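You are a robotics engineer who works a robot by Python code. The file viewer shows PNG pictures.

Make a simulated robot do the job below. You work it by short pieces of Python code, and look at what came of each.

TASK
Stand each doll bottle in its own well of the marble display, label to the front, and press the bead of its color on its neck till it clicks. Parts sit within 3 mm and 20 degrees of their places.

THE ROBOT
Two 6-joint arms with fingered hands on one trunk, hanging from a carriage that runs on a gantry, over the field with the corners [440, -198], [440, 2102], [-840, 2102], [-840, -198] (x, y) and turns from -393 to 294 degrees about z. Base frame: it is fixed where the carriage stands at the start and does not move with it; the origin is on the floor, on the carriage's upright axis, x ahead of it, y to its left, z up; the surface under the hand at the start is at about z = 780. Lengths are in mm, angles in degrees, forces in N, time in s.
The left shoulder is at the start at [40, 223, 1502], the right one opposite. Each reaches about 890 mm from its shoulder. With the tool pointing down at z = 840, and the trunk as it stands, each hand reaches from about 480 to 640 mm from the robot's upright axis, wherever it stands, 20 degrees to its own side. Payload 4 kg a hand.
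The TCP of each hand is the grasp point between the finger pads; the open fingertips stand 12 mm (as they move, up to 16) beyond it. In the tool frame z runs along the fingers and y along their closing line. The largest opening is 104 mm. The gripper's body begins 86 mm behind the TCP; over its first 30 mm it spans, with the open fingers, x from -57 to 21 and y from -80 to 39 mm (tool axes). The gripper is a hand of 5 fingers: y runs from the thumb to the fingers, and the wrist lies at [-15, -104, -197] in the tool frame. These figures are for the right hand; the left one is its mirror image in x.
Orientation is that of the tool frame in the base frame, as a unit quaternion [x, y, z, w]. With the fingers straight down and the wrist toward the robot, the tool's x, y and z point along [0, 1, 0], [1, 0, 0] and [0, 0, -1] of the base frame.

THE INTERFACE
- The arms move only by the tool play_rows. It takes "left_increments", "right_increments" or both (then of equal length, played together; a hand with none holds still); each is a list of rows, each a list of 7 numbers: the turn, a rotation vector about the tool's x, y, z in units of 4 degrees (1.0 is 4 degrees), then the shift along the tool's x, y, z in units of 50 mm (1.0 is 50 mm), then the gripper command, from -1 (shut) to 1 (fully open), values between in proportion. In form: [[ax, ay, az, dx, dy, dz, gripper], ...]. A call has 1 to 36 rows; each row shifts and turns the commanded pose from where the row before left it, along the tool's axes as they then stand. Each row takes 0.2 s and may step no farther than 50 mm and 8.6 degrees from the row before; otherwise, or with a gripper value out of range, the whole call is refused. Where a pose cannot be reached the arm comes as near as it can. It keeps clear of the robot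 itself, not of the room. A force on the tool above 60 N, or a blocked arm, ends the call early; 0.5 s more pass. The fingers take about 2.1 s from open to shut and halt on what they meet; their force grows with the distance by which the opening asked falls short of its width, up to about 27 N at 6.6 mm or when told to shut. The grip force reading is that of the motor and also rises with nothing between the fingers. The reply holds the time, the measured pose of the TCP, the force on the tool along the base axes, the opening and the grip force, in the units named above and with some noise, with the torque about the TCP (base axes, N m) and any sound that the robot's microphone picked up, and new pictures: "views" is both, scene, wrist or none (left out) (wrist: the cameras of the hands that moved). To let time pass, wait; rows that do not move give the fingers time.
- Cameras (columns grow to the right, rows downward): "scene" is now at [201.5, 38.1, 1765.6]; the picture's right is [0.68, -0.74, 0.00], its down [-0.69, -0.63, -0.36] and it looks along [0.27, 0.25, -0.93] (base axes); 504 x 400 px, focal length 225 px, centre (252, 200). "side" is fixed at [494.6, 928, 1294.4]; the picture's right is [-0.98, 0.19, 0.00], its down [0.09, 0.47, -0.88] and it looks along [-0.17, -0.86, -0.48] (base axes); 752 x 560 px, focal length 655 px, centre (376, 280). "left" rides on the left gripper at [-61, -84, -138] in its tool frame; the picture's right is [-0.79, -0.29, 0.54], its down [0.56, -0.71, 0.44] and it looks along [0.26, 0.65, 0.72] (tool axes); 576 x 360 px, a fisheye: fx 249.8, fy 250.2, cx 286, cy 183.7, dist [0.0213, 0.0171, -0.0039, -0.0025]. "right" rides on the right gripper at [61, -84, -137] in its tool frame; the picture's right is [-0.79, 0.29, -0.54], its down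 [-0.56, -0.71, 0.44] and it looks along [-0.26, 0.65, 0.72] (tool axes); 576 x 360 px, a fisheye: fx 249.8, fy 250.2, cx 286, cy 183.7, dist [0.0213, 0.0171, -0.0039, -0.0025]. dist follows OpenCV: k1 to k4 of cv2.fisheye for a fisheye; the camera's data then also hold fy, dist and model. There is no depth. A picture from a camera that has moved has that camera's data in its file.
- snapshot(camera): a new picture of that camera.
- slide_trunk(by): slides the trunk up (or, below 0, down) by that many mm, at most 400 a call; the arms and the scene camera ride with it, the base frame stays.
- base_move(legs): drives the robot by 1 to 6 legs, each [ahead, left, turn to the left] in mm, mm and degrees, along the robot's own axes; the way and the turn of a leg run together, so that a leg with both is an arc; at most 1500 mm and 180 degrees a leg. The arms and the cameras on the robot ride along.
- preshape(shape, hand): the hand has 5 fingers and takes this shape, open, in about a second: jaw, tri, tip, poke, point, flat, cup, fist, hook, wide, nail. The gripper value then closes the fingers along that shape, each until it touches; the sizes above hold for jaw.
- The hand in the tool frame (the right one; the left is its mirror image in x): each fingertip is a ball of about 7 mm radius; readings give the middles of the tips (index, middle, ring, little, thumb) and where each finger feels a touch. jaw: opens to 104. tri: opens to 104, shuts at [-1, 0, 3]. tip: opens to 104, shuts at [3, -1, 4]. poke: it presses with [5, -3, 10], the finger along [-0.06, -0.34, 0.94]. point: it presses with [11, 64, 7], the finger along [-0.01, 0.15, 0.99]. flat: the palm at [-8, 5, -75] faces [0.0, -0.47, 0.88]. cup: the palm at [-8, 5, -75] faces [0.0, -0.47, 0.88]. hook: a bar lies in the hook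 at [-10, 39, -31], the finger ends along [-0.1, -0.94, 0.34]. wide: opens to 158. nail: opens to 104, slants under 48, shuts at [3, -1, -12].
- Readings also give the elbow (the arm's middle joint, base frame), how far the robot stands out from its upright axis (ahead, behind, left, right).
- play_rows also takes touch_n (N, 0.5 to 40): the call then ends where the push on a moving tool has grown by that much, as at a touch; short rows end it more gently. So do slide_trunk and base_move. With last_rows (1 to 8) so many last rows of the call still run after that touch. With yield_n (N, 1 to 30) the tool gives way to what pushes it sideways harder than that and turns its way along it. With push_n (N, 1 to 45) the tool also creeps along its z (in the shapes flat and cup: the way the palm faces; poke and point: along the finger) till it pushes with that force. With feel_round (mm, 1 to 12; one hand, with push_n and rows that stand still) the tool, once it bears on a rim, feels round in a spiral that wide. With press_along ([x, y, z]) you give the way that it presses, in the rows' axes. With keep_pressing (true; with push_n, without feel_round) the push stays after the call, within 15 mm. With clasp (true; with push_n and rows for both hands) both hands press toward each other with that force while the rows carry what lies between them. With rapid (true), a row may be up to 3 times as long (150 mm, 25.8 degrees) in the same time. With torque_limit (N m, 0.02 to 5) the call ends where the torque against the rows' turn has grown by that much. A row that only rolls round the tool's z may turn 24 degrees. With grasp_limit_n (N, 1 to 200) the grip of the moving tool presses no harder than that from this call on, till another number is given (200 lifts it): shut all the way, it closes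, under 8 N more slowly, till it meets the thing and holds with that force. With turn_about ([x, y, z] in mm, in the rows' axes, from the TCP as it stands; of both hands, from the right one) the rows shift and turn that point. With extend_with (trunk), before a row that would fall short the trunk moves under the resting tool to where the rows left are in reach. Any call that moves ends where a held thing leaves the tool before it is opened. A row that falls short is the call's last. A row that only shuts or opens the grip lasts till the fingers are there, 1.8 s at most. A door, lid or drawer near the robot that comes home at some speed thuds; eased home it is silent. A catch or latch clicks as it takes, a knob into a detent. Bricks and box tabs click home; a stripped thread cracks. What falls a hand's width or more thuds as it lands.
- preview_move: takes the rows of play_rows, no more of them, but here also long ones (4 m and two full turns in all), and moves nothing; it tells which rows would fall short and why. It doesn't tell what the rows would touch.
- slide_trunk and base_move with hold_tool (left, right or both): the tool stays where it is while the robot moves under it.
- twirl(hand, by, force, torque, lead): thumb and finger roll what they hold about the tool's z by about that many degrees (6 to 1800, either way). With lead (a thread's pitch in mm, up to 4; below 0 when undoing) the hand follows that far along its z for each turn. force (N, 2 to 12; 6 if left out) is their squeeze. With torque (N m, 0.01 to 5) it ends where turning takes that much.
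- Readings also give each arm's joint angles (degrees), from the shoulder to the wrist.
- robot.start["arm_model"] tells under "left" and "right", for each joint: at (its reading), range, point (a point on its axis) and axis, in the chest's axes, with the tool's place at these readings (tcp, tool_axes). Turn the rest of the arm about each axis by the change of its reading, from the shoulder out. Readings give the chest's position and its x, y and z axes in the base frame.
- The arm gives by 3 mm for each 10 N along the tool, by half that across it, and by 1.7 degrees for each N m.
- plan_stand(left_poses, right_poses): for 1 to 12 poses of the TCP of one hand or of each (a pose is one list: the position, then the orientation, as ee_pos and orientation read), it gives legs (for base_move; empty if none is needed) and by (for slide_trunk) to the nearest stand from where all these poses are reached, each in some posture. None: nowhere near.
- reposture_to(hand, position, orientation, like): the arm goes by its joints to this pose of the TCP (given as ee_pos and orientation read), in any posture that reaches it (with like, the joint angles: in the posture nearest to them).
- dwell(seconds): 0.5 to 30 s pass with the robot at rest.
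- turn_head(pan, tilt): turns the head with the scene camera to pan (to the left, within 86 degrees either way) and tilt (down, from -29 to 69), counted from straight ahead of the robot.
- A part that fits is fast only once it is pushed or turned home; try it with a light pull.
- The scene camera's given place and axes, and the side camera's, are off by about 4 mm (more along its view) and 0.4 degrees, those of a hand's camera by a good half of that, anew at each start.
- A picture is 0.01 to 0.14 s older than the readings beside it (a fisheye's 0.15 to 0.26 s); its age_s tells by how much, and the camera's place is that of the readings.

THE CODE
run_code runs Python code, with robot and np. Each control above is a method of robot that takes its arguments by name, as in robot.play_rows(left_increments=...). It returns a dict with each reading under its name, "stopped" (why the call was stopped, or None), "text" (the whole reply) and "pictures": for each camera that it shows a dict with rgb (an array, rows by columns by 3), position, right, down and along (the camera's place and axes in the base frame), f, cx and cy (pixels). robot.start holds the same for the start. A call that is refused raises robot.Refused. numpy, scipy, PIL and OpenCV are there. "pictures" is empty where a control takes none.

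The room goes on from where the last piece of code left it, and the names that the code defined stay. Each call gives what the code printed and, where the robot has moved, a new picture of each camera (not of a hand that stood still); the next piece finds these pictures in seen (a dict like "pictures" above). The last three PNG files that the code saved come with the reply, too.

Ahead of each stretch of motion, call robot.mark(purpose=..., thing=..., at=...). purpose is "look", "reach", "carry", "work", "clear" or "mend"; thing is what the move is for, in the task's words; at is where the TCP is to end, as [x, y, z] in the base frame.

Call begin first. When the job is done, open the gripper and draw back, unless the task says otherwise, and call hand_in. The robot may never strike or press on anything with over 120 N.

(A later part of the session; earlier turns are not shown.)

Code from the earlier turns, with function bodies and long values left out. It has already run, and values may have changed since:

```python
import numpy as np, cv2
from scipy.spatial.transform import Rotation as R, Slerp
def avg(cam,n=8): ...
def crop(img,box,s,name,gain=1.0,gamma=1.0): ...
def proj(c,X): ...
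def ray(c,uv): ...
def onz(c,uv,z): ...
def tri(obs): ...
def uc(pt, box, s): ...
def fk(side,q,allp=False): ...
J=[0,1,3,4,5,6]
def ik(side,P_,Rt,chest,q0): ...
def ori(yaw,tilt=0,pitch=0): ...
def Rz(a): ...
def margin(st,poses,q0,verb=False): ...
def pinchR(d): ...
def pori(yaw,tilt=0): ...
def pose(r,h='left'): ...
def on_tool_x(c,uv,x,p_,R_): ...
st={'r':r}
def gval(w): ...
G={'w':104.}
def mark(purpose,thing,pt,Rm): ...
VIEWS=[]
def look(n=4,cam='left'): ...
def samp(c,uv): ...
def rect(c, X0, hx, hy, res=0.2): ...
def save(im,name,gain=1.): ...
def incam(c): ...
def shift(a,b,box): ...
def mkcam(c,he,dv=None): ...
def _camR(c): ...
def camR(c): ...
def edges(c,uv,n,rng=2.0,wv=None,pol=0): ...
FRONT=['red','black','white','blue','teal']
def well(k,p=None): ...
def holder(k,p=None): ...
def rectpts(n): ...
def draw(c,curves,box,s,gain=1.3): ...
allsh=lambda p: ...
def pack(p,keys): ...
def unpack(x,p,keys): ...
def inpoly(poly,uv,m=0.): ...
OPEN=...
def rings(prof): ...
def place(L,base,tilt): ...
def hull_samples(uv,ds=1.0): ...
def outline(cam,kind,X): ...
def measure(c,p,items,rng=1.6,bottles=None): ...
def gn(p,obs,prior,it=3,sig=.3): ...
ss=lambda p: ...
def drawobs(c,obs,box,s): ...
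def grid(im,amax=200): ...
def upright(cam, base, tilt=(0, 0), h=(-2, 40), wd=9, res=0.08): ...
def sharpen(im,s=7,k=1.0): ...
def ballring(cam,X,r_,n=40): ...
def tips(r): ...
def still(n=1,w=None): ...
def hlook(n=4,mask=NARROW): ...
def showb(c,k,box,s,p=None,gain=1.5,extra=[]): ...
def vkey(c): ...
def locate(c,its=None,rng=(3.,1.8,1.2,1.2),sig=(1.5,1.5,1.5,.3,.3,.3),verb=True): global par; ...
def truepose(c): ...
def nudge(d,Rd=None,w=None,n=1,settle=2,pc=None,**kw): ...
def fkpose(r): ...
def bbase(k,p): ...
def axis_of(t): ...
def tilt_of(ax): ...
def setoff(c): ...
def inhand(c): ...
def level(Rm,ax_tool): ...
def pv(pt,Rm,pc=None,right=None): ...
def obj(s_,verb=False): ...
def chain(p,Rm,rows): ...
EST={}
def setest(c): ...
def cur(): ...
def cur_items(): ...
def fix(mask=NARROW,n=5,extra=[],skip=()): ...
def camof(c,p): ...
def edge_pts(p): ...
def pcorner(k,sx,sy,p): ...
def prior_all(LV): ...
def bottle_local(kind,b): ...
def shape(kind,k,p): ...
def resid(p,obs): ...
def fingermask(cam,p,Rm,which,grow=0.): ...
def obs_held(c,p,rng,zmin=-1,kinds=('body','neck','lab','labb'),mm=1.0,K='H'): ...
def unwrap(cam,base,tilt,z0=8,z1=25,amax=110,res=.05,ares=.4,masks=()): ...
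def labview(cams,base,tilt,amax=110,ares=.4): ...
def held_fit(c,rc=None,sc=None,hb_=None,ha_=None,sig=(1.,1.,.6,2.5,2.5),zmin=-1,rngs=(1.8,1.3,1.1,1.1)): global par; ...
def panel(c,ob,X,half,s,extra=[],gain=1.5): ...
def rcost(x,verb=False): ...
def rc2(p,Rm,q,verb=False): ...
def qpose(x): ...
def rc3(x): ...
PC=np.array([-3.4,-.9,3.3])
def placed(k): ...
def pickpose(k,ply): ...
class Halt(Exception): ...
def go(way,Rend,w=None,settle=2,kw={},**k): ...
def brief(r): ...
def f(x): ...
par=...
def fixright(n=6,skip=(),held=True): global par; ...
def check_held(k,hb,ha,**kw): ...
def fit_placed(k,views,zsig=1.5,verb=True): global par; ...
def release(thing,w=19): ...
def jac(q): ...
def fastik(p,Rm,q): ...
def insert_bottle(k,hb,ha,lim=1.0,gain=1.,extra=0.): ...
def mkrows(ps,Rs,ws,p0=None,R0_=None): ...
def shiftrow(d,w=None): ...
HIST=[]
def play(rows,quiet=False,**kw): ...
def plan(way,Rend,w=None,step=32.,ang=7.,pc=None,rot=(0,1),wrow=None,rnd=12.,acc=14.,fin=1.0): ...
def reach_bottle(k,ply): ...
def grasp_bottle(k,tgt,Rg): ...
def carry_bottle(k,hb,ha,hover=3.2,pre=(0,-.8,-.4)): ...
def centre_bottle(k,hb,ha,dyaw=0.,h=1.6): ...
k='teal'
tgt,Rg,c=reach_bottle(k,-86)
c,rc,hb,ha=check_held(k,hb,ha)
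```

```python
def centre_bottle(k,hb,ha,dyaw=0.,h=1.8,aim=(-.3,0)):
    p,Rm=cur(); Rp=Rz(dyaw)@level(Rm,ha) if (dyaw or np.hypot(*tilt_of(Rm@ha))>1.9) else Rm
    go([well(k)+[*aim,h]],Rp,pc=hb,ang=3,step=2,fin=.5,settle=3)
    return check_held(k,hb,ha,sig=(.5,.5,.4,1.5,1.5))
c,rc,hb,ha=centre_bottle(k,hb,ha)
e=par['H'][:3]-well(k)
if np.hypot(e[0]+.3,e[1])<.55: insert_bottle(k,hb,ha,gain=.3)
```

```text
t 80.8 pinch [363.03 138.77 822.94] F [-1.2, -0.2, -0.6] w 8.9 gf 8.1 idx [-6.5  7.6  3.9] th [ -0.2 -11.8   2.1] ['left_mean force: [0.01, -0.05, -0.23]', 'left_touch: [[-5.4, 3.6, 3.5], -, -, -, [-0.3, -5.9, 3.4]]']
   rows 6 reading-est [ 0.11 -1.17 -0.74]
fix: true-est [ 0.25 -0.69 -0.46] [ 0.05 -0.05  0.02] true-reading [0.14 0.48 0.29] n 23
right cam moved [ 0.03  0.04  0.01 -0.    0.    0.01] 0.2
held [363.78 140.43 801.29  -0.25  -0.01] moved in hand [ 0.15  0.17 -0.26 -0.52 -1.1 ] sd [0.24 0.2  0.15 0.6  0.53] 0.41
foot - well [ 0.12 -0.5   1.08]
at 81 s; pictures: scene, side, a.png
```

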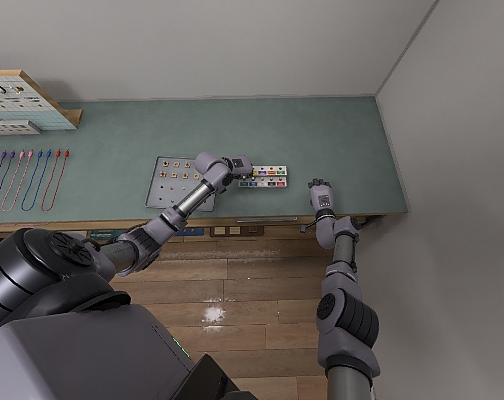

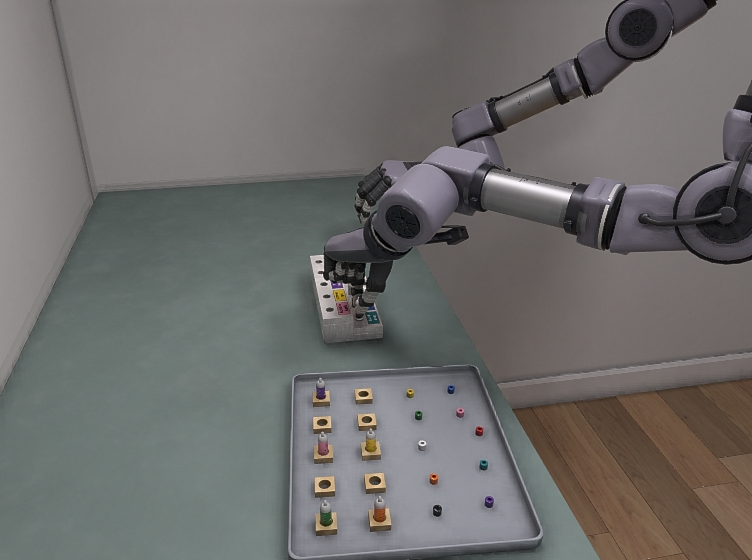

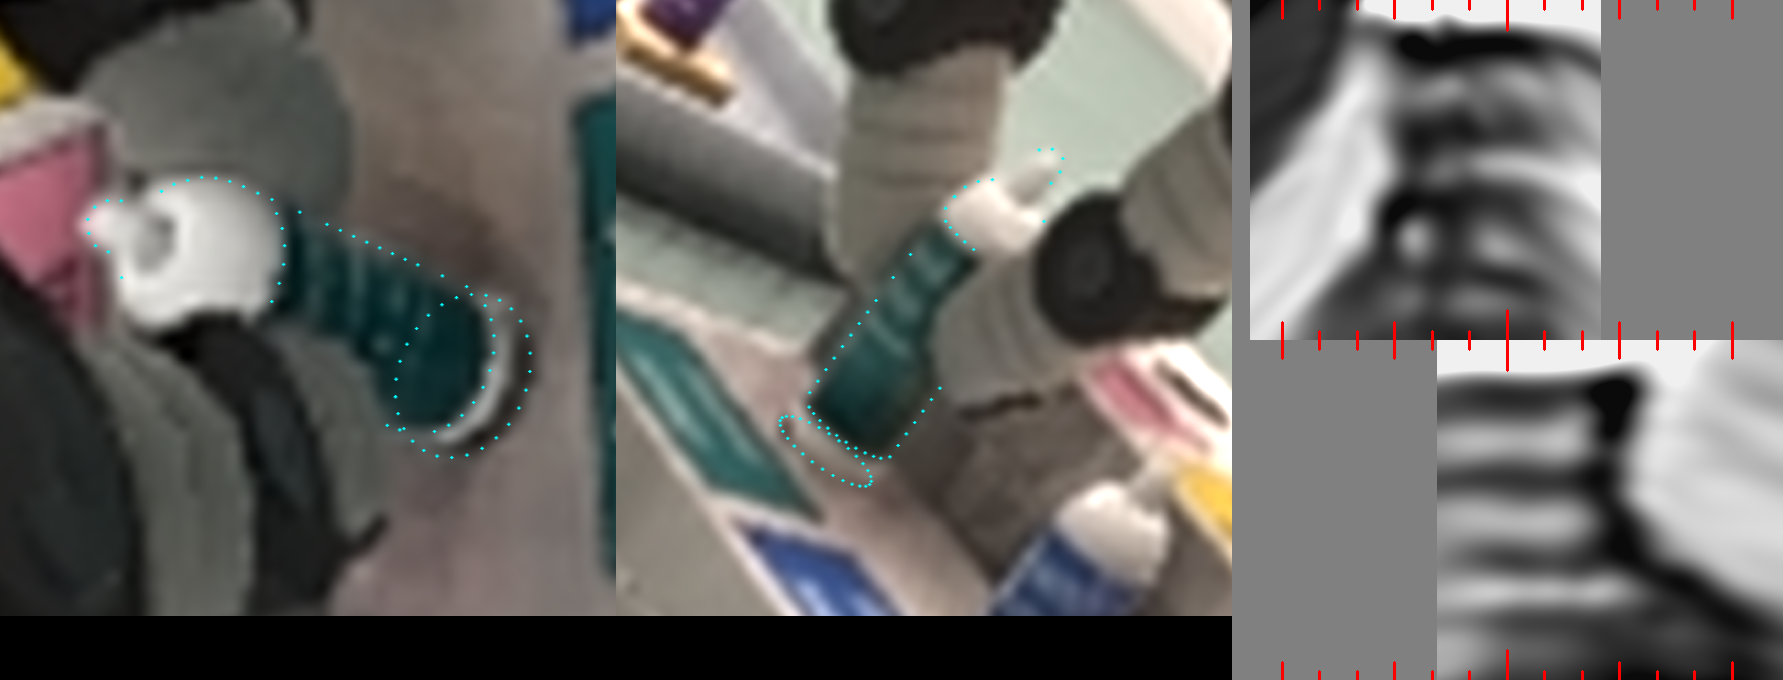

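```python
def analyse(h0=0):
    for h in HIST[h0:]:
        r_=h['r']; q=np.array(r_['left_joint angles']); rows_=h['rows']
        qe=fastik(*h['end'],q); mv=[i for i,x in enumerate(rows_) if np.abs(x[:6]).max()>1e-9]; d=''
        if mv:
            qs=[fastik(*chain(*h['start'],rows_[:max(mv[-1]+1-b_,0)]),qe) for b_ in (1,3)]; d='last1 %s last3 %s'%((qe-qs[0])[J],(qe-qs[1])[J])
        vs=[v for v in VIEWS if v['state'] is r_ and 'est' in v]
        s=''
        if vs: pt,Rt=truepose(vs[0]); s='true-cmd %s %s q %s'%(pt-h['end'][0],R.from_matrix(Rt@h['end'][1].T).as_rotvec(degrees=True),(fastik(pt,Rt,qe)-qe)[J])
        print(r_['clock'],h['seg'],s,'\n      readq',(q-qe)[J],d)
analyse()
```

```text
57.5 0  
      readq [-0.06 -0.25  0.05 -0.7   0.03  0.24] 
61.5 0 true-cmd [-2.48  1.02 -0.27] [ 0.12 -0.03  0.01] q [-1.09  0.25  1.31  0.42  0.46  0.58] 
      readq [-0.54  0.14  0.62  0.18  0.23  0.2 ] last1 [ 0.2  -0.12 -0.38 -0.13 -0.03 -0.24] last3 [ 1.66 -1.07 -3.1  -1.11 -0.25 -1.98]
63.5 0  
      readq [ 0.05 -0.06 -0.07 -0.15 -0.3   0.03] last1 [ 0.3  -0.14 -0.49 -0.17 -0.01 -0.29] last3 [ 1.91 -0.9  -3.12 -1.08 -0.07 -1.83]
67.8 0 true-cmd [-1.35  0.28 -0.08] [-0.16  0.16  0.19] q [-0.23 -0.02  0.25  0.    0.04  0.31] 
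      readq [-0.24  0.11  0.31  0.26  0.03  0.1 ] last1 [ 0.01 -0.01 -0.09  0.01  0.07 -0.04] last3 [ 0.09 -0.11 -0.78  0.12  0.63 -0.36]
69.6 0 true-cmd [-0.53  0.31 -0.14] [-0.13  0.16  0.17] q [-0.1   0.04  0.09  0.1   0.03  0.24] 
      readq [-0.11  0.21  0.14  0.5   0.06  0.07] last1 [ 0.02 -0.02 -0.14  0.03  0.11 -0.07] last3 [ 0.16 -0.15 -1.16  0.2   0.91 -0.55]
71.3 0  
      readq [-0.21  0.21  0.14  0.5   0.06 -0.03] 
74.3 0 true-cmd [-1.92 -0.09  0.15] [0.07 0.19 0.16] q [-0.43  0.1   0.54 -0.12  0.27  0.6 ] 
      readq [-0.31  0.07  0.39 -0.09  0.16  0.42] last1 [ 0.2  -0.23 -0.32 -0.1  -0.12 -0.24] last3 [ 1.68 -2.   -2.7  -0.94 -1.04 -2.  ]
76.3 0  
      readq [-0.34 -0.01  0.48 -0.33  0.21  0.53] last1 [ 0.19 -0.15 -0.31 -0.02 -0.11 -0.23] last3 [ 1.23 -1.02 -2.   -0.17 -0.75 -1.5 ]
79.5 0 true-cmd [-0.56 -0.07  0.56] [-0.08  0.05  0.14] q [-0.11 -0.02  0.21 -0.11 -0.02  0.28] 
      readq [-0.16  0.08  0.19  0.06  0.05  0.07] last1 [ 0.02 -0.03 -0.15  0.02  0.1  -0.09] last3 [ 0.18 -0.3  -1.24  0.19  0.89 -0.77]
80.8 0 true-cmd [-0.31 -0.76  0.1 ] [-0.03  0.    0.16] q [ 0.02 -0.16  0.02 -0.28  0.02  0.21] 
      readq [-0.02 -0.08 -0.04  0.11  0.08  0.03] last1 [-0.02 -0.03 -0.02 -0.02  0.04 -0.02] last3 [-0.14 -0.24 -0.16 -0.14  0.27 -0.16]
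at 81 s; pictures: none, as the robot has not moved
```

```python
EST['p']=EST['p']+[.3,0,0]
insert_bottle(k,hb,ha,gain=.7)
vv=[v for v in VIEWS if v['name']=='left' and v['state']['clock'] in (74.3,61.5,44.6)]
ims=[]
for v in vv:
    cam=camof(v,par); ims.append(np.hstack([sharpen(upright(cam,np.r_[par['b_'+b_],786-18],wd=8,res=.06)[150:-150],8,.5)*1.5 for b_ in ('teal','red','pink','white','orange','green')]))
save(np.vstack(ims),'a.png')
```

```text
t 82.6 pinch [362.43 140.47 812.44] F [0.3, -1.6, 0.1] w 9.0 gf 7.9 idx [-6.5  7.6  3.9] th [  0.  -11.1   2.6] ['left_touch: [[-4.9, 4.2, 3.1], -, -, -, [-0.5, -5.4, 1.9]]']
fix: true-est [-0.91  0.87  0.27] [-0.02  0.1   0.01] true-reading [-0.16  0.    0.78] n 23
right cam moved [ 0.06  0.    0.01 -0.   -0.    0.  ] 0.2
held [363.27 141.76 791.69  -1.5   -0.22] moved in hand [ 0.43  0.11  0.41 -1.35 -0.24] sd [0.51 0.47 0.21 1.16 1.03] 0.28
foot - well [-0.4   0.83 -8.51]
at 83 s; pictures: scene, left, side, b.png, a.png
```

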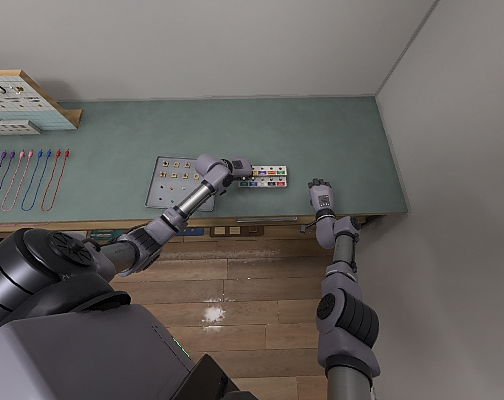

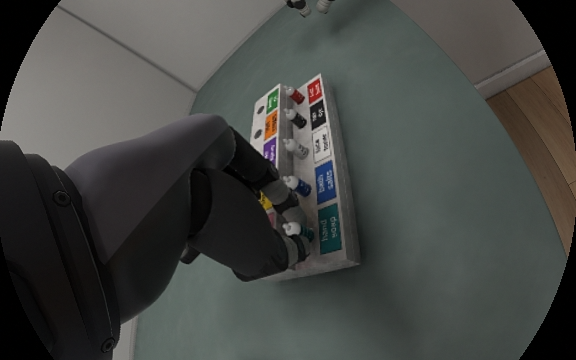

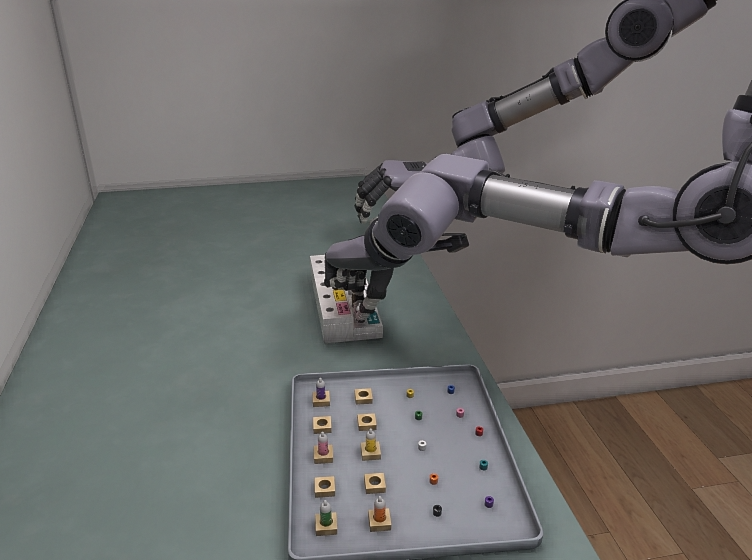

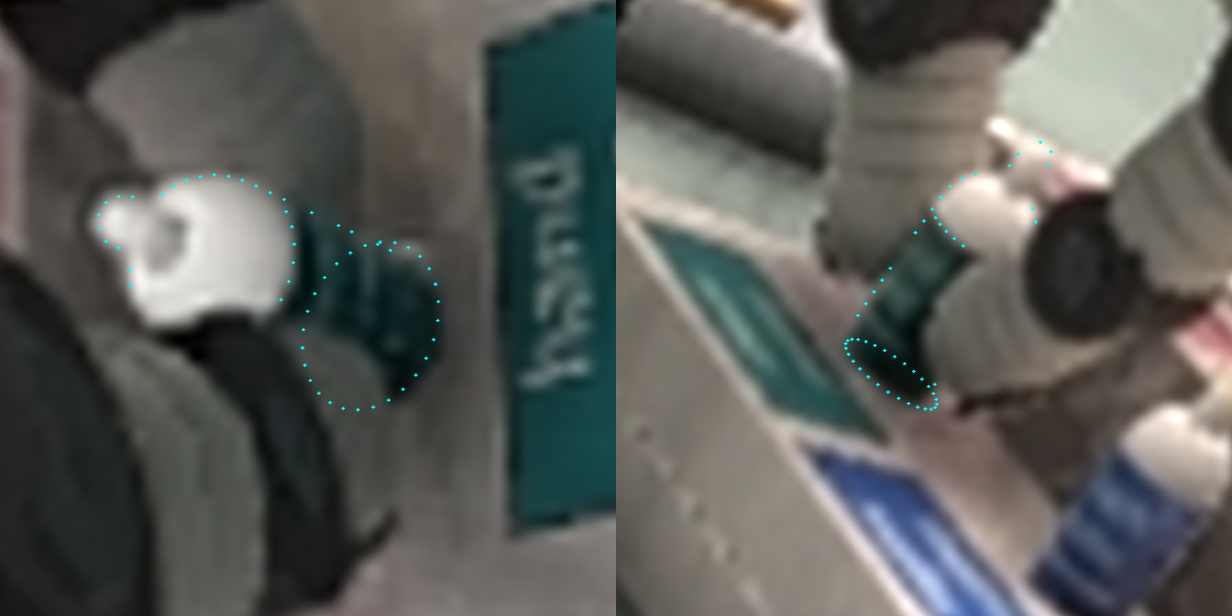

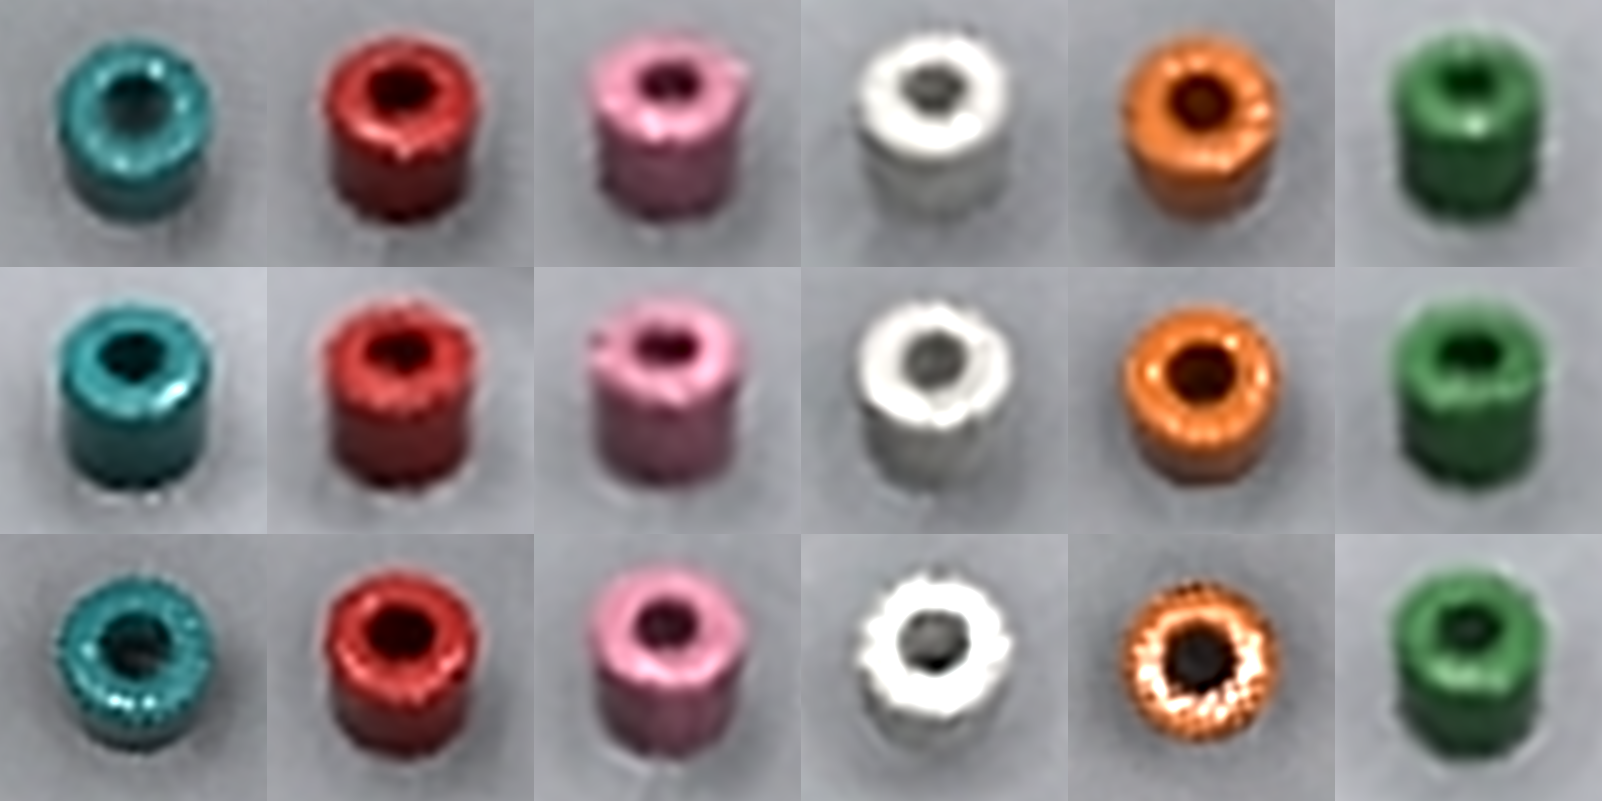

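```python
release('teal doll bottle'); placed('teal')
p,Rm=cur(); pc0=p+Rm@PC
mark("reach","red bead",np.r_[par['b_red'],795],Rm)
r=go([pc0+[0,0,38],pc0+[-12,45,52]],Rm,step=30,fin=6,settle=0)
r=robot.preshape(shape='nail',hand='left'); st['r']=r; G['w']=104.; print(r['text'][:600])
rc=fixright(6); rc['hmask']=[]; c=fix(OPEN,4); c['hmask']=c['mask']
ims=[]
for k in FRONT:
    ob=fit_placed(k,[c,rc]); ims.append(np.vstack(labview([camof(rc,par),camof(c,par)],*bbase('H',par),ares=.7)))
save(np.hstack(ims),'a.png'); crop(rc['rgb'],(40,0,220,180),7,'b.png',1.3)
```

```text
t 84.1 pinch [362.43 140.77 812.54] F [0.6, 0.0, -0.9] w 20.3 gf 0.0 idx [-6.6 14.9  3.7] th [  0.2 -17.3   3.5] ['left_mean force: [0.09, -0.29, -0.15]']
t 85.6 pinch [350.54 185.18 865.13] F [-0.6, -0.1, 0.1] w 20.8 gf 0.0 idx [-7.  16.4  4.2] th [  0.2 -17.3   3.5] []
   rows 5 reading-est [ 0.26 -0.3  -0.08]
clock: 86.5
left_ee_pos: [353.3, 185.4, 868.7]
left_orientation: [0.983, 0.158, 0.085, 0.029]
left_contact_force: [0.0, 0.4, -0.2]
left_torque: [-0.01, -0.01, -0.02]
left_grip_width: 98.5
left_grasp_force: 0.0
left_shape: nail
left_fingertips: [[-11.0, 56.8, 2.5], [10.0, -3.1, -46.5], [25.7, -6.7, -55.0], [41.3, -10.0, -62.1], [0.0, -59.5, 1.6]]
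left_joint angles: [-8.4, 25.1, 0.0, 103.9, 34.5, -52.5, -28.0]
left_elbow: [41.9, 480.5, 1070.1]
right_ee_pos: [298.4, -127.7, 840.0]
right_orientation: [0.624, 0.703, 0.189, 0.286]
right_contact_force: [-0.2, -0.1, 0.2]
right_torque: [0.0, 0.03, -0.0
right cam moved [-0.01  0.03 -0.03 -0.   -0.    0.01] 0.2
fix: true-est [-0.24 -0.9  -0.77] [ 0.   -0.11 -0.07] true-reading [-0.4  -0.49 -0.4 ] n 27
red base-well [ 0.01  0.02 -9.3 ] tilt [ 0.01 -0.35] sd [0.24 0.22 0.17 0.63 0.56] 0.25
black base-well [-0.2   0.02 -9.26] tilt [-0.88 -0.04] sd [0.23 0.21 0.17 0.6  0.55] 0.2
white base-well [ 0.17 -0.02 -9.33] tilt [0.39 0.18] sd [0.23 0.23 0.19 0.61 0.58] 0.36
blue base-well [-0.12  0.06 -9.15] tilt [-0.3  0.2] sd [0.22 0.22 0.16 0.58 0.55] 0.2
teal base-well [ 0.06  0.11 -9.32] tilt [0.21 0.5 ] sd [0.23 0.22 0.17 0.59 0.56] 0.23
at 87 s; pictures: scene, left, side, a.png, b.png
```

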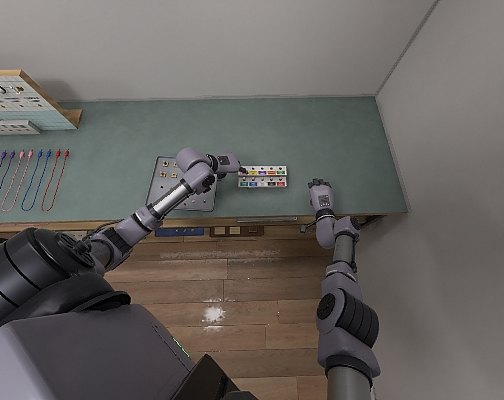

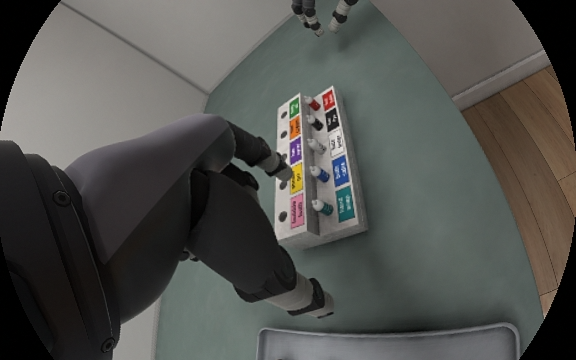

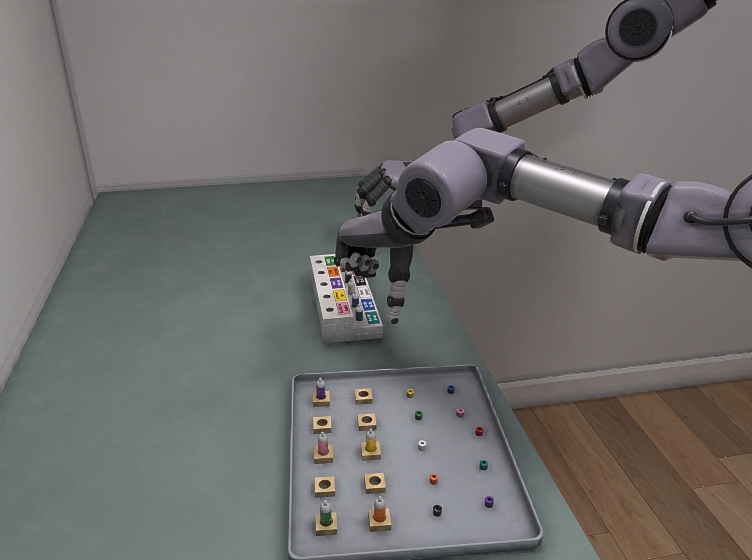

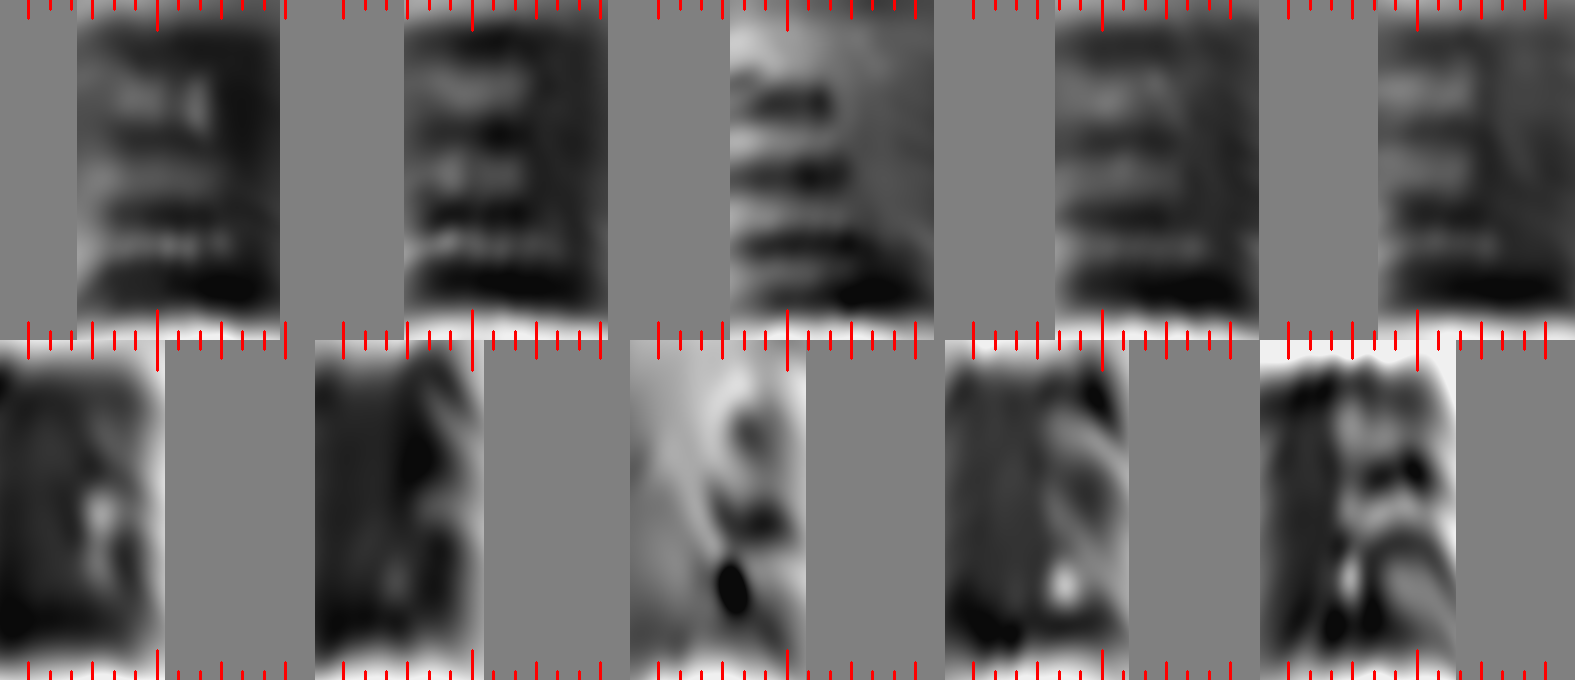

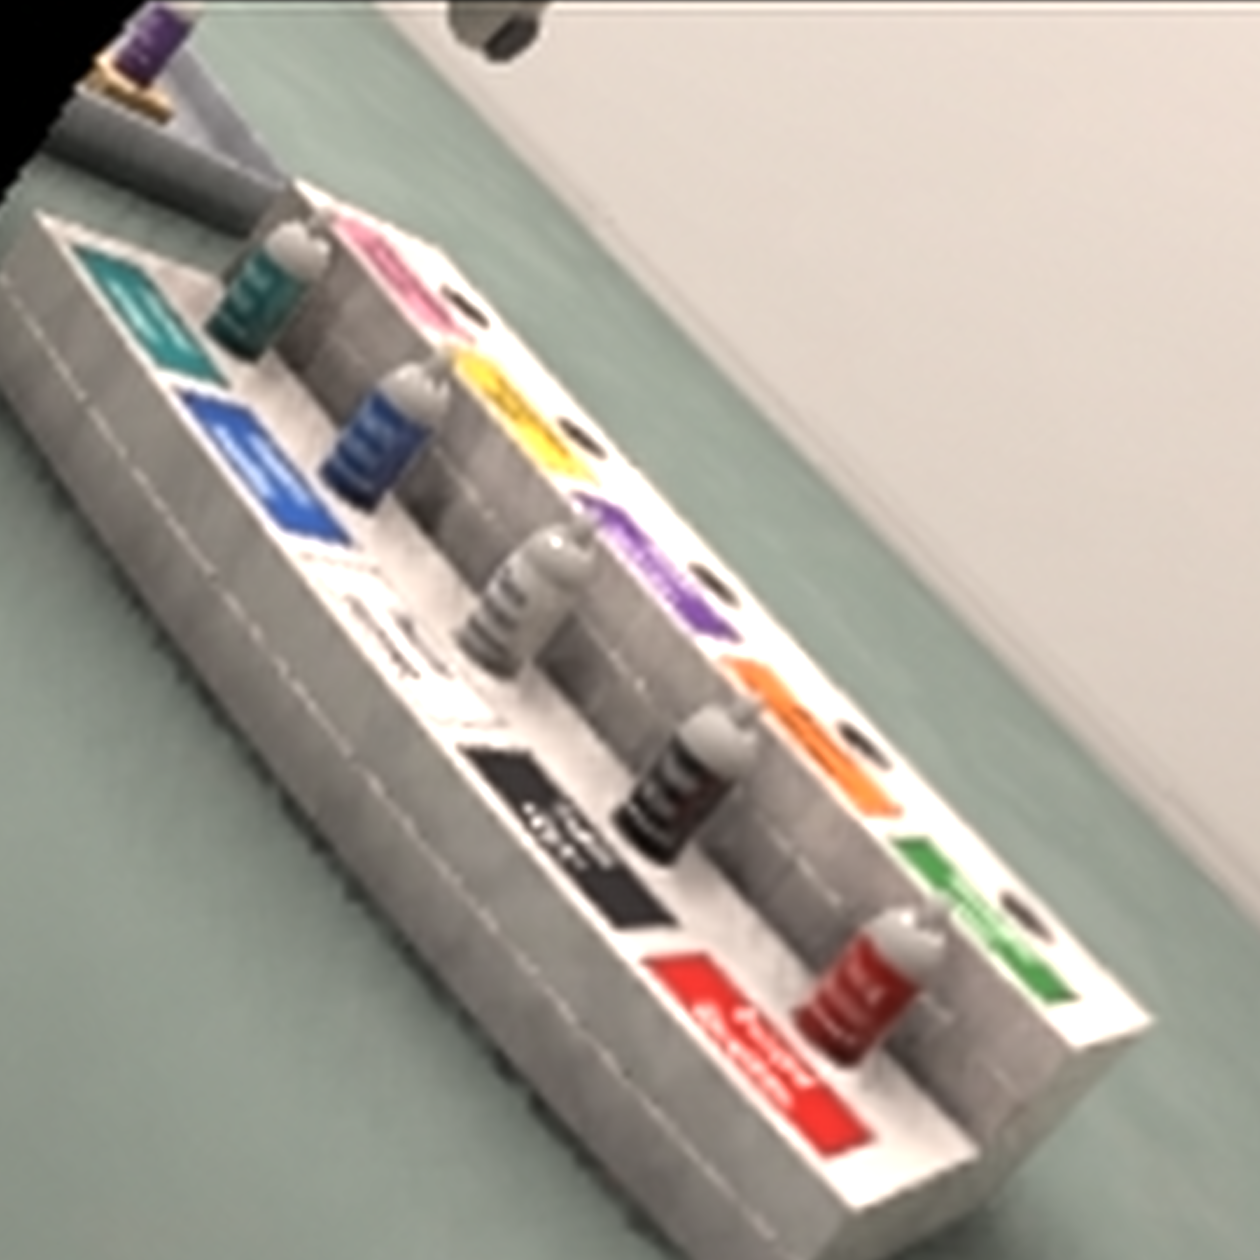

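```python
par['depth']=np.array([9.27])
RPN=pinchR([-6.5,25,0])
def nori(yaw,tilt=0): return ori(yaw,tilt)@RPN.T
PCT=PC.copy(); PC=np.array([-3.4,-.9,-12.])
k='red'; Rg=nori(-85,0); tgt=np.r_[par['b_'+k],par['floor'][0]]
mark("reach","red bead",tgt+[0,0,7],Rg)
r=go([tgt+[0,-25,60],tgt+[0,0,24]],Rg,w=19,rot=(0,.8),rnd=14,step=30,fin=1.5,settle=3)
print(r['left_fingertips'],r['left_joint angles'])
NAIL=[(215,112),(272,150),(296,184),(300,215),(305,235),(310,270),(240,294),(190,264),(100,360),(0,360),(0,130)]
c=fix(NAIL,6); s=look(5,'side')
cam=camof(c,par); cs_=camof(s,par); p,Rm=cur(); ft=np.array(r['left_fingertips'])
save(draw(cam,[ballring(cam,p+Rm@ft[0],7),ballring(cam,p+Rm@ft[4],7),shape('bead',k,par)],np.array((235,165,345,295)),9,1.6),'a.png')
u=proj(cs_,p)[0].astype(int)
save(draw(cs_,[ballring(cs_,p+Rm@ft[0],7),ballring(cs_,p+Rm@ft[4],7),shape('bead',k,par)],np.array((u[0]-70,u[1]-60,u[0]+50,u[1]+40)),9,1.3),'b.png')
```

```text
t 89.7 pinch [266.62 386.49 807.71] F [0.2, 0.2, -0.3] w 18.6 gf 0.0 idx [ -6.7  15.5 -11.5] th [ -0.7 -17.8 -12.8] ['left_mean force: [0.04, -0.02, 0.05]']
   rows 15 reading-est [-0.1   0.53  0.96]
[[-6.7, 15.5, -11.5], [9.9, -4.1, -47.4], [25.7, -6.7, -55.0], [42.0, -10.6, -60.4], [-0.7, -17.8, -12.8]] [-40.2, 49.8, 0.0, 102.5, 66.0, -24.2, -33.3]
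fix: true-est [-0.43  0.49  0.64] [0.06 0.06 0.03] true-reading [-0.33 -0.04 -0.31] n 39
at 90 s; pictures: scene, left, side, a.png, b.png
```

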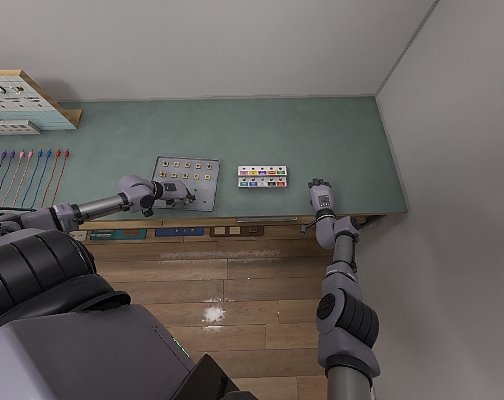

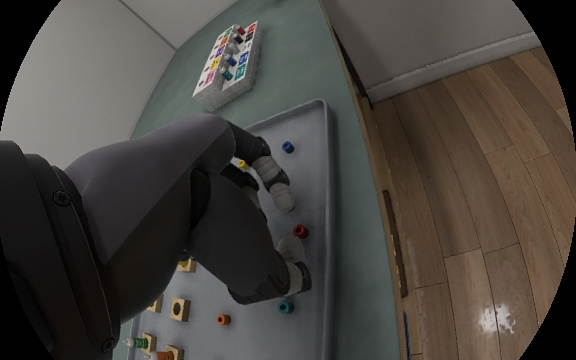

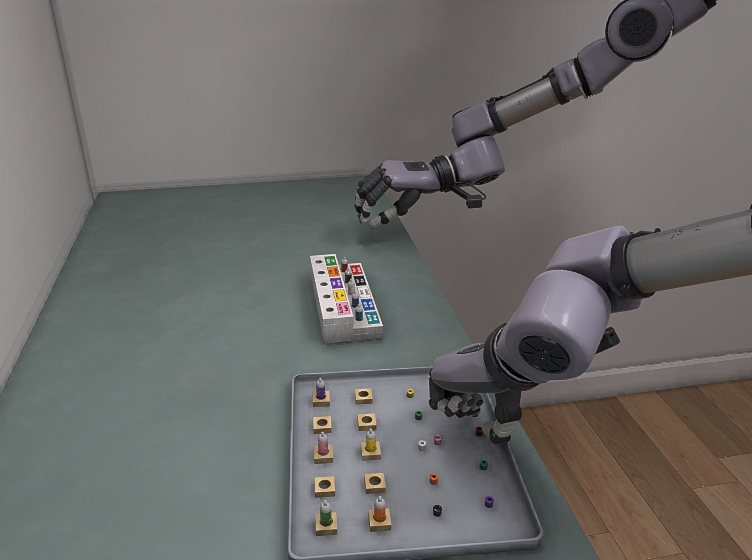

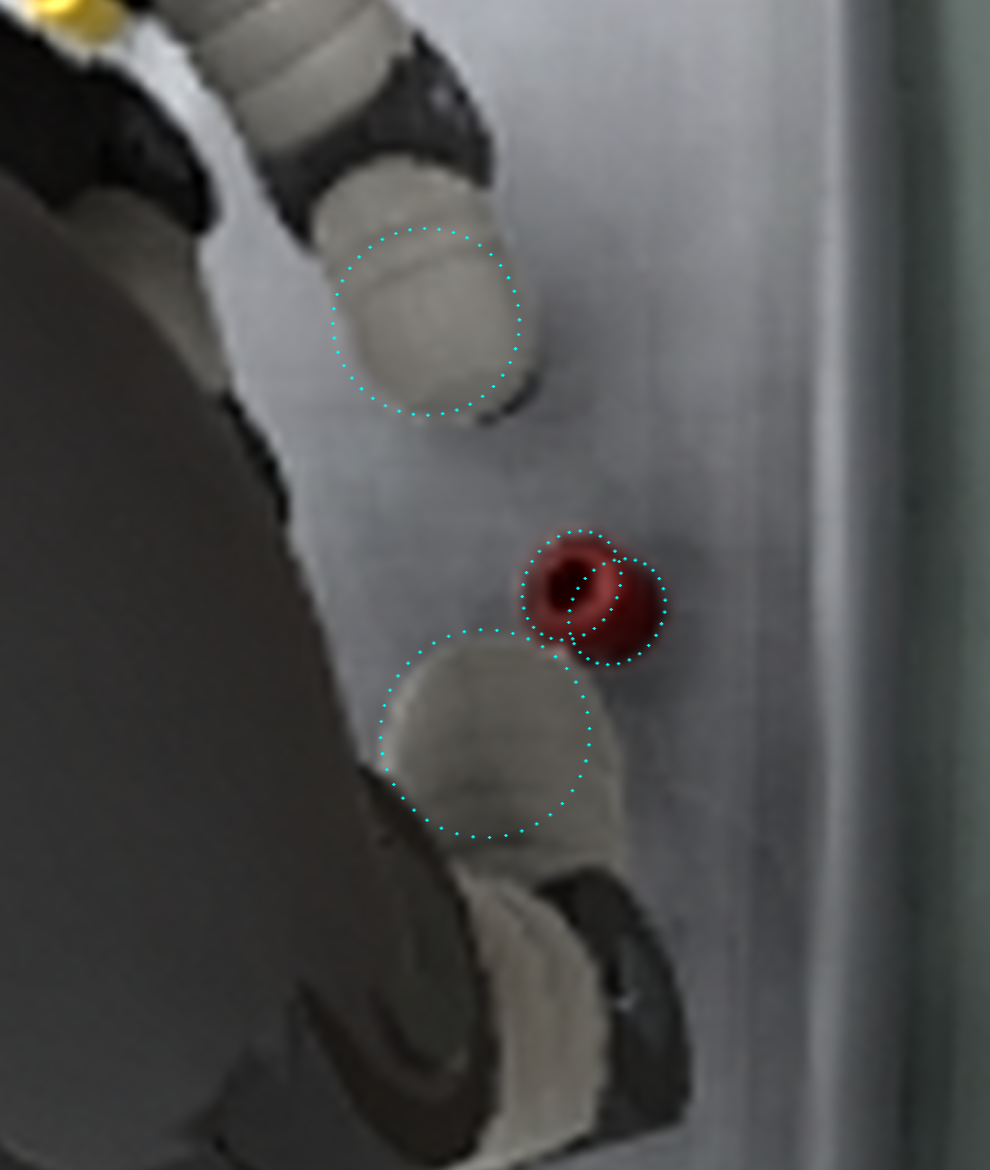

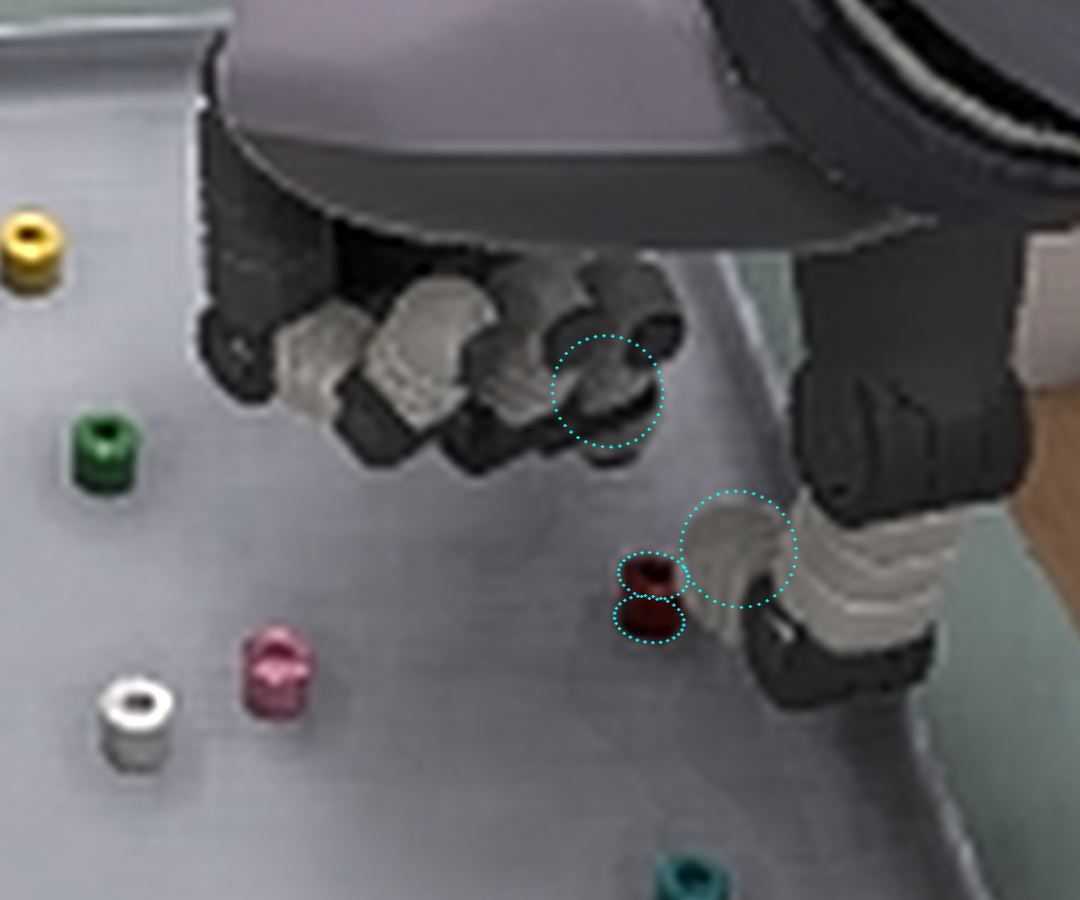

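```python
bx=(u[0]-70,u[1]-60)
for n_,cm,uv,x in [('th ip L',cam,uc((628,995),(235,165),9),-10),('ix dip L',cam,uc((442,100),(235,165),9),-15),('ix nail L',cam,uc((512,402),(235,165),9),-7),
   ('th ip S',cs_,uc((775,632),bx,9),9),('th mcp S',cs_,uc((838,440),bx,9),11),('lit pip S',cs_,uc((240,350),bx,9),54),('lit dip S',cs_,uc((372,420),bx,9),50),('ring dip S',cs_,uc((470,432),bx,9),33),('ix nail S',cs_,uc((610,456),bx,9),-7)]:
    print(n_,on_tool_x(cm,uv,x,p,Rm))
X,e=tri([(cam,uc((512,402),(235,165),9)),(cs_,uc((610,456),bx,9))]); print('index nail',Rm.T@(X-p),e)
```

```text
th ip L [-10.   -44.43 -26.57]
ix dip L [-15.    32.08 -12.58]
ix nail L [-7.   12.03 -1.65]
th ip S [  9.   -35.9  -17.64]
th mcp S [ 11.   -44.76 -54.22]
lit pip S [ 54.    13.22 -44.82]
lit dip S [ 50.    -7.86 -47.4 ]
ring dip S [ 33.    -5.5  -36.67]
ix nail S [-7.   14.16 -1.65]
index nail [-6.7  13.07 -1.63] [array([-0.78, -0.9 ]), array([0.38, 0.63])]
at 90 s; pictures: none, as the robot has not moved
```

```python
PC=np.array([-3.6,-1.,-12.])
def fit_bead(c,k):
    global par
    b0=par['b_'+k].copy()
    for g_ in (1.3,1.):
        ob=measure(c,par,[('bead',k)],g_,bottles=[]); 
        if ob: par,sv,e=gn(par,ob,{'b_'+k:(b0,.5)})
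    print('bead',k,par['b_'+k],'moved',par['b_'+k]-b0)
fit_bead(c,k); tgt=np.r_[par['b_'+k],par['floor'][0]]
print(cur()[0]+cur()[1]@PC-tgt)
r=go([tgt+[0,0,12.5]],Rg,step=6,fin=1.2,settle=1)
r=play(still(4),push_n=3); print(r['text'][:600])
c=fix(NAIL,6,skip=[('bead',k)]); s=look(5,'side')
cam=camof(c,par); cs_=camof(s,par); p,Rm=cur(); ft=np.array(r['left_fingertips']); print(p+Rm@PC-tgt)
save(draw(cam,[shape('bead',k,par)],np.array((255,180,325,275)),10,1.8),'a.png')
```

```text
bead red [266.78 386.  ] moved [0.09 0.02]
[-0.73  0.48 24.65]
t 90.8 pinch [267.8  385.52 794.31] F [0.2, -0.3, 0.1] w 18.6 gf 0.0 idx [ -6.7  15.5 -11.5] th [ -0.7 -17.8 -12.8] []
   rows 5 reading-est [ 0.99 -0.46 -0.94]
t 91.9 pinch [267.   386.22 791.61] F [-0.3, -0.6, 1.5] w 19.1 gf 0.1 idx [ -6.7  15.5 -11.5] th [ -0.7 -17.8 -12.8] ['left_mean force: [-0.06, 0.09, 0.2]', 'left_touch: [-, -, -, -, [-4.5, -13.5, -5.7]]']
clock: 91.9
left_ee_pos: [270.7, 386.5, 779.6]
left_orientation: [0.985, 0.17, -0.001, -0.001]
left_contact_force: [-0.3, -0.6, 1.5]
left_mean force: [-0.06, 0.09, 0.2]
left_torque: [-0.03, -0.01, 0.04]
left_grip_width: 19.1
left_grasp_force: 0.1
left_shape: nail
left_fingertips: [[-6.7, 15.5, -11.5], [9.9, -4.1, -47.4], [25.7, -6.7, -55.0], [42.0, -10.6, -60.4], [-0.7, -17.8, -12.8]]
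left_touch: [-, -, -, -, [-4.5, -13.5, -5.7]]
left_joint angles: [-37.1, 46.4, 0.0, 99.2, 68.0, -26.4, -38.6]
left_elbow: [41.2, 629.1, 1175.9]
right_ee_pos: [298.6, -127.6, 840.1]
right_orientation: [0.624, 0.70
fix: true-est [-0.42 -0.59  0.47] [0.1  0.06 0.03] true-reading [-0.22 -0.39  0.47] n 35
[-0.01 -0.17  9.33]
at 92 s; pictures: scene, left, side, a.png
```

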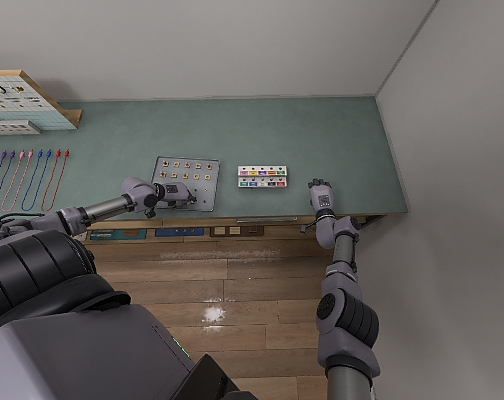

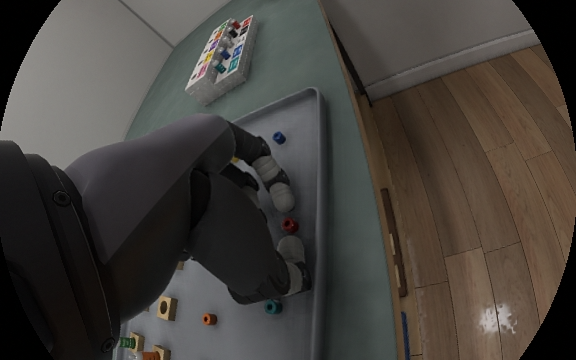

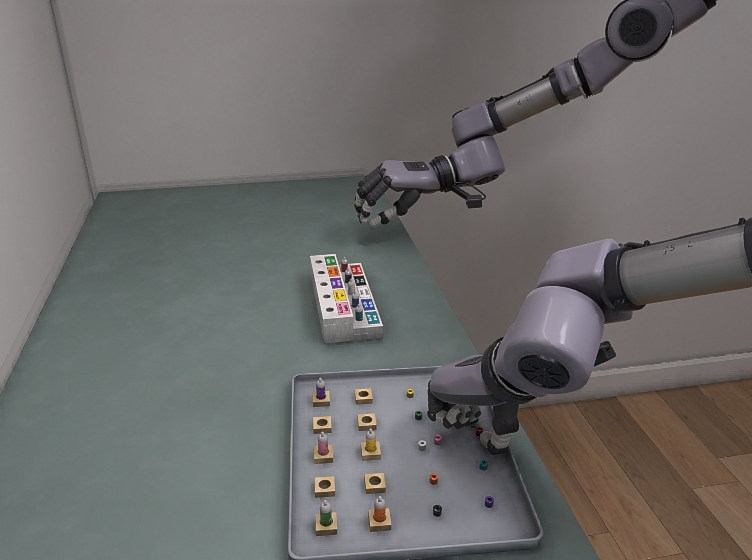

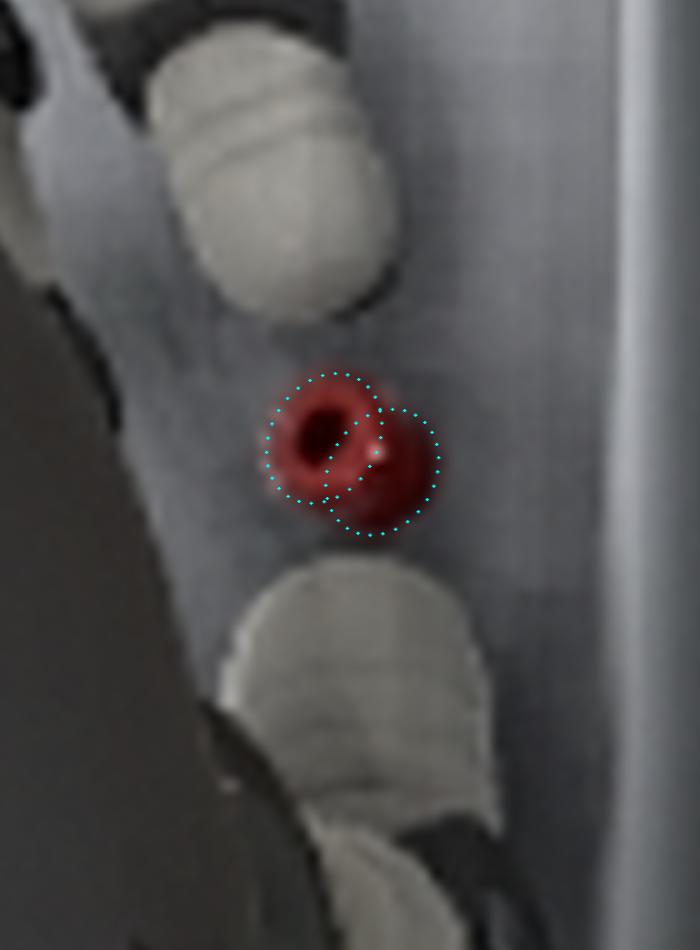

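```python
r=play(still(2)+still(1,0),push_n=3,grasp_limit_n=5); print(r['text'][:300])
c=fix(NAIL,6,skip=[('bead',k)]); s=look(5,'side')
cam=camof(c,par); cs_=camof(s,par); p,Rm=cur(); print(p+Rm@PC-tgt)
save(np.hstack([draw(cam,[shape('bead',k,par)],np.array((262,195,322,265)),12,1.8),crop(c['rgb'],(262,195,322,265),12,None,2)]),'a.png')
```

```text
t 93.0 pinch [267.2  386.32 791.21] F [-0.2, -0.2, 0.5] w 9.2 gf 0.0 idx [ -6.7   8.8 -12. ] th [ -1.  -12.2 -13.3] ['left_mean force: [-0.13, -0.07, 1.85]', 'left_touch: [[-5.9, 6.9, -7.1], -, -, -, [-4.9, -6.8, -8.1]]']
clock: 93.0
left_ee_pos: [270.9, 386.6, 779.2]
left_orientation: [0.985, 0.17, -0.001, -0.001]
left_contact_force: [-0.2, -0.2, 0.5]
left_mean force: [-0.13, -0.07, 1.85]
left_torque: [0.02, 0.01, 0.0]
left_grip_width: 9.2
left_grasp_force: 0.0
left_shape: nail
left_fingertips: [[-6.7, 8.8, -12.0], 
fix: true-est [-0.63 -0.96 -0.55] [-0.03  0.02 -0.01] true-reading [-0.43 -0.76 -0.55] n 37
[-0.02 -0.44  7.92]
at 93 s; pictures: scene, left, side, a.png
```

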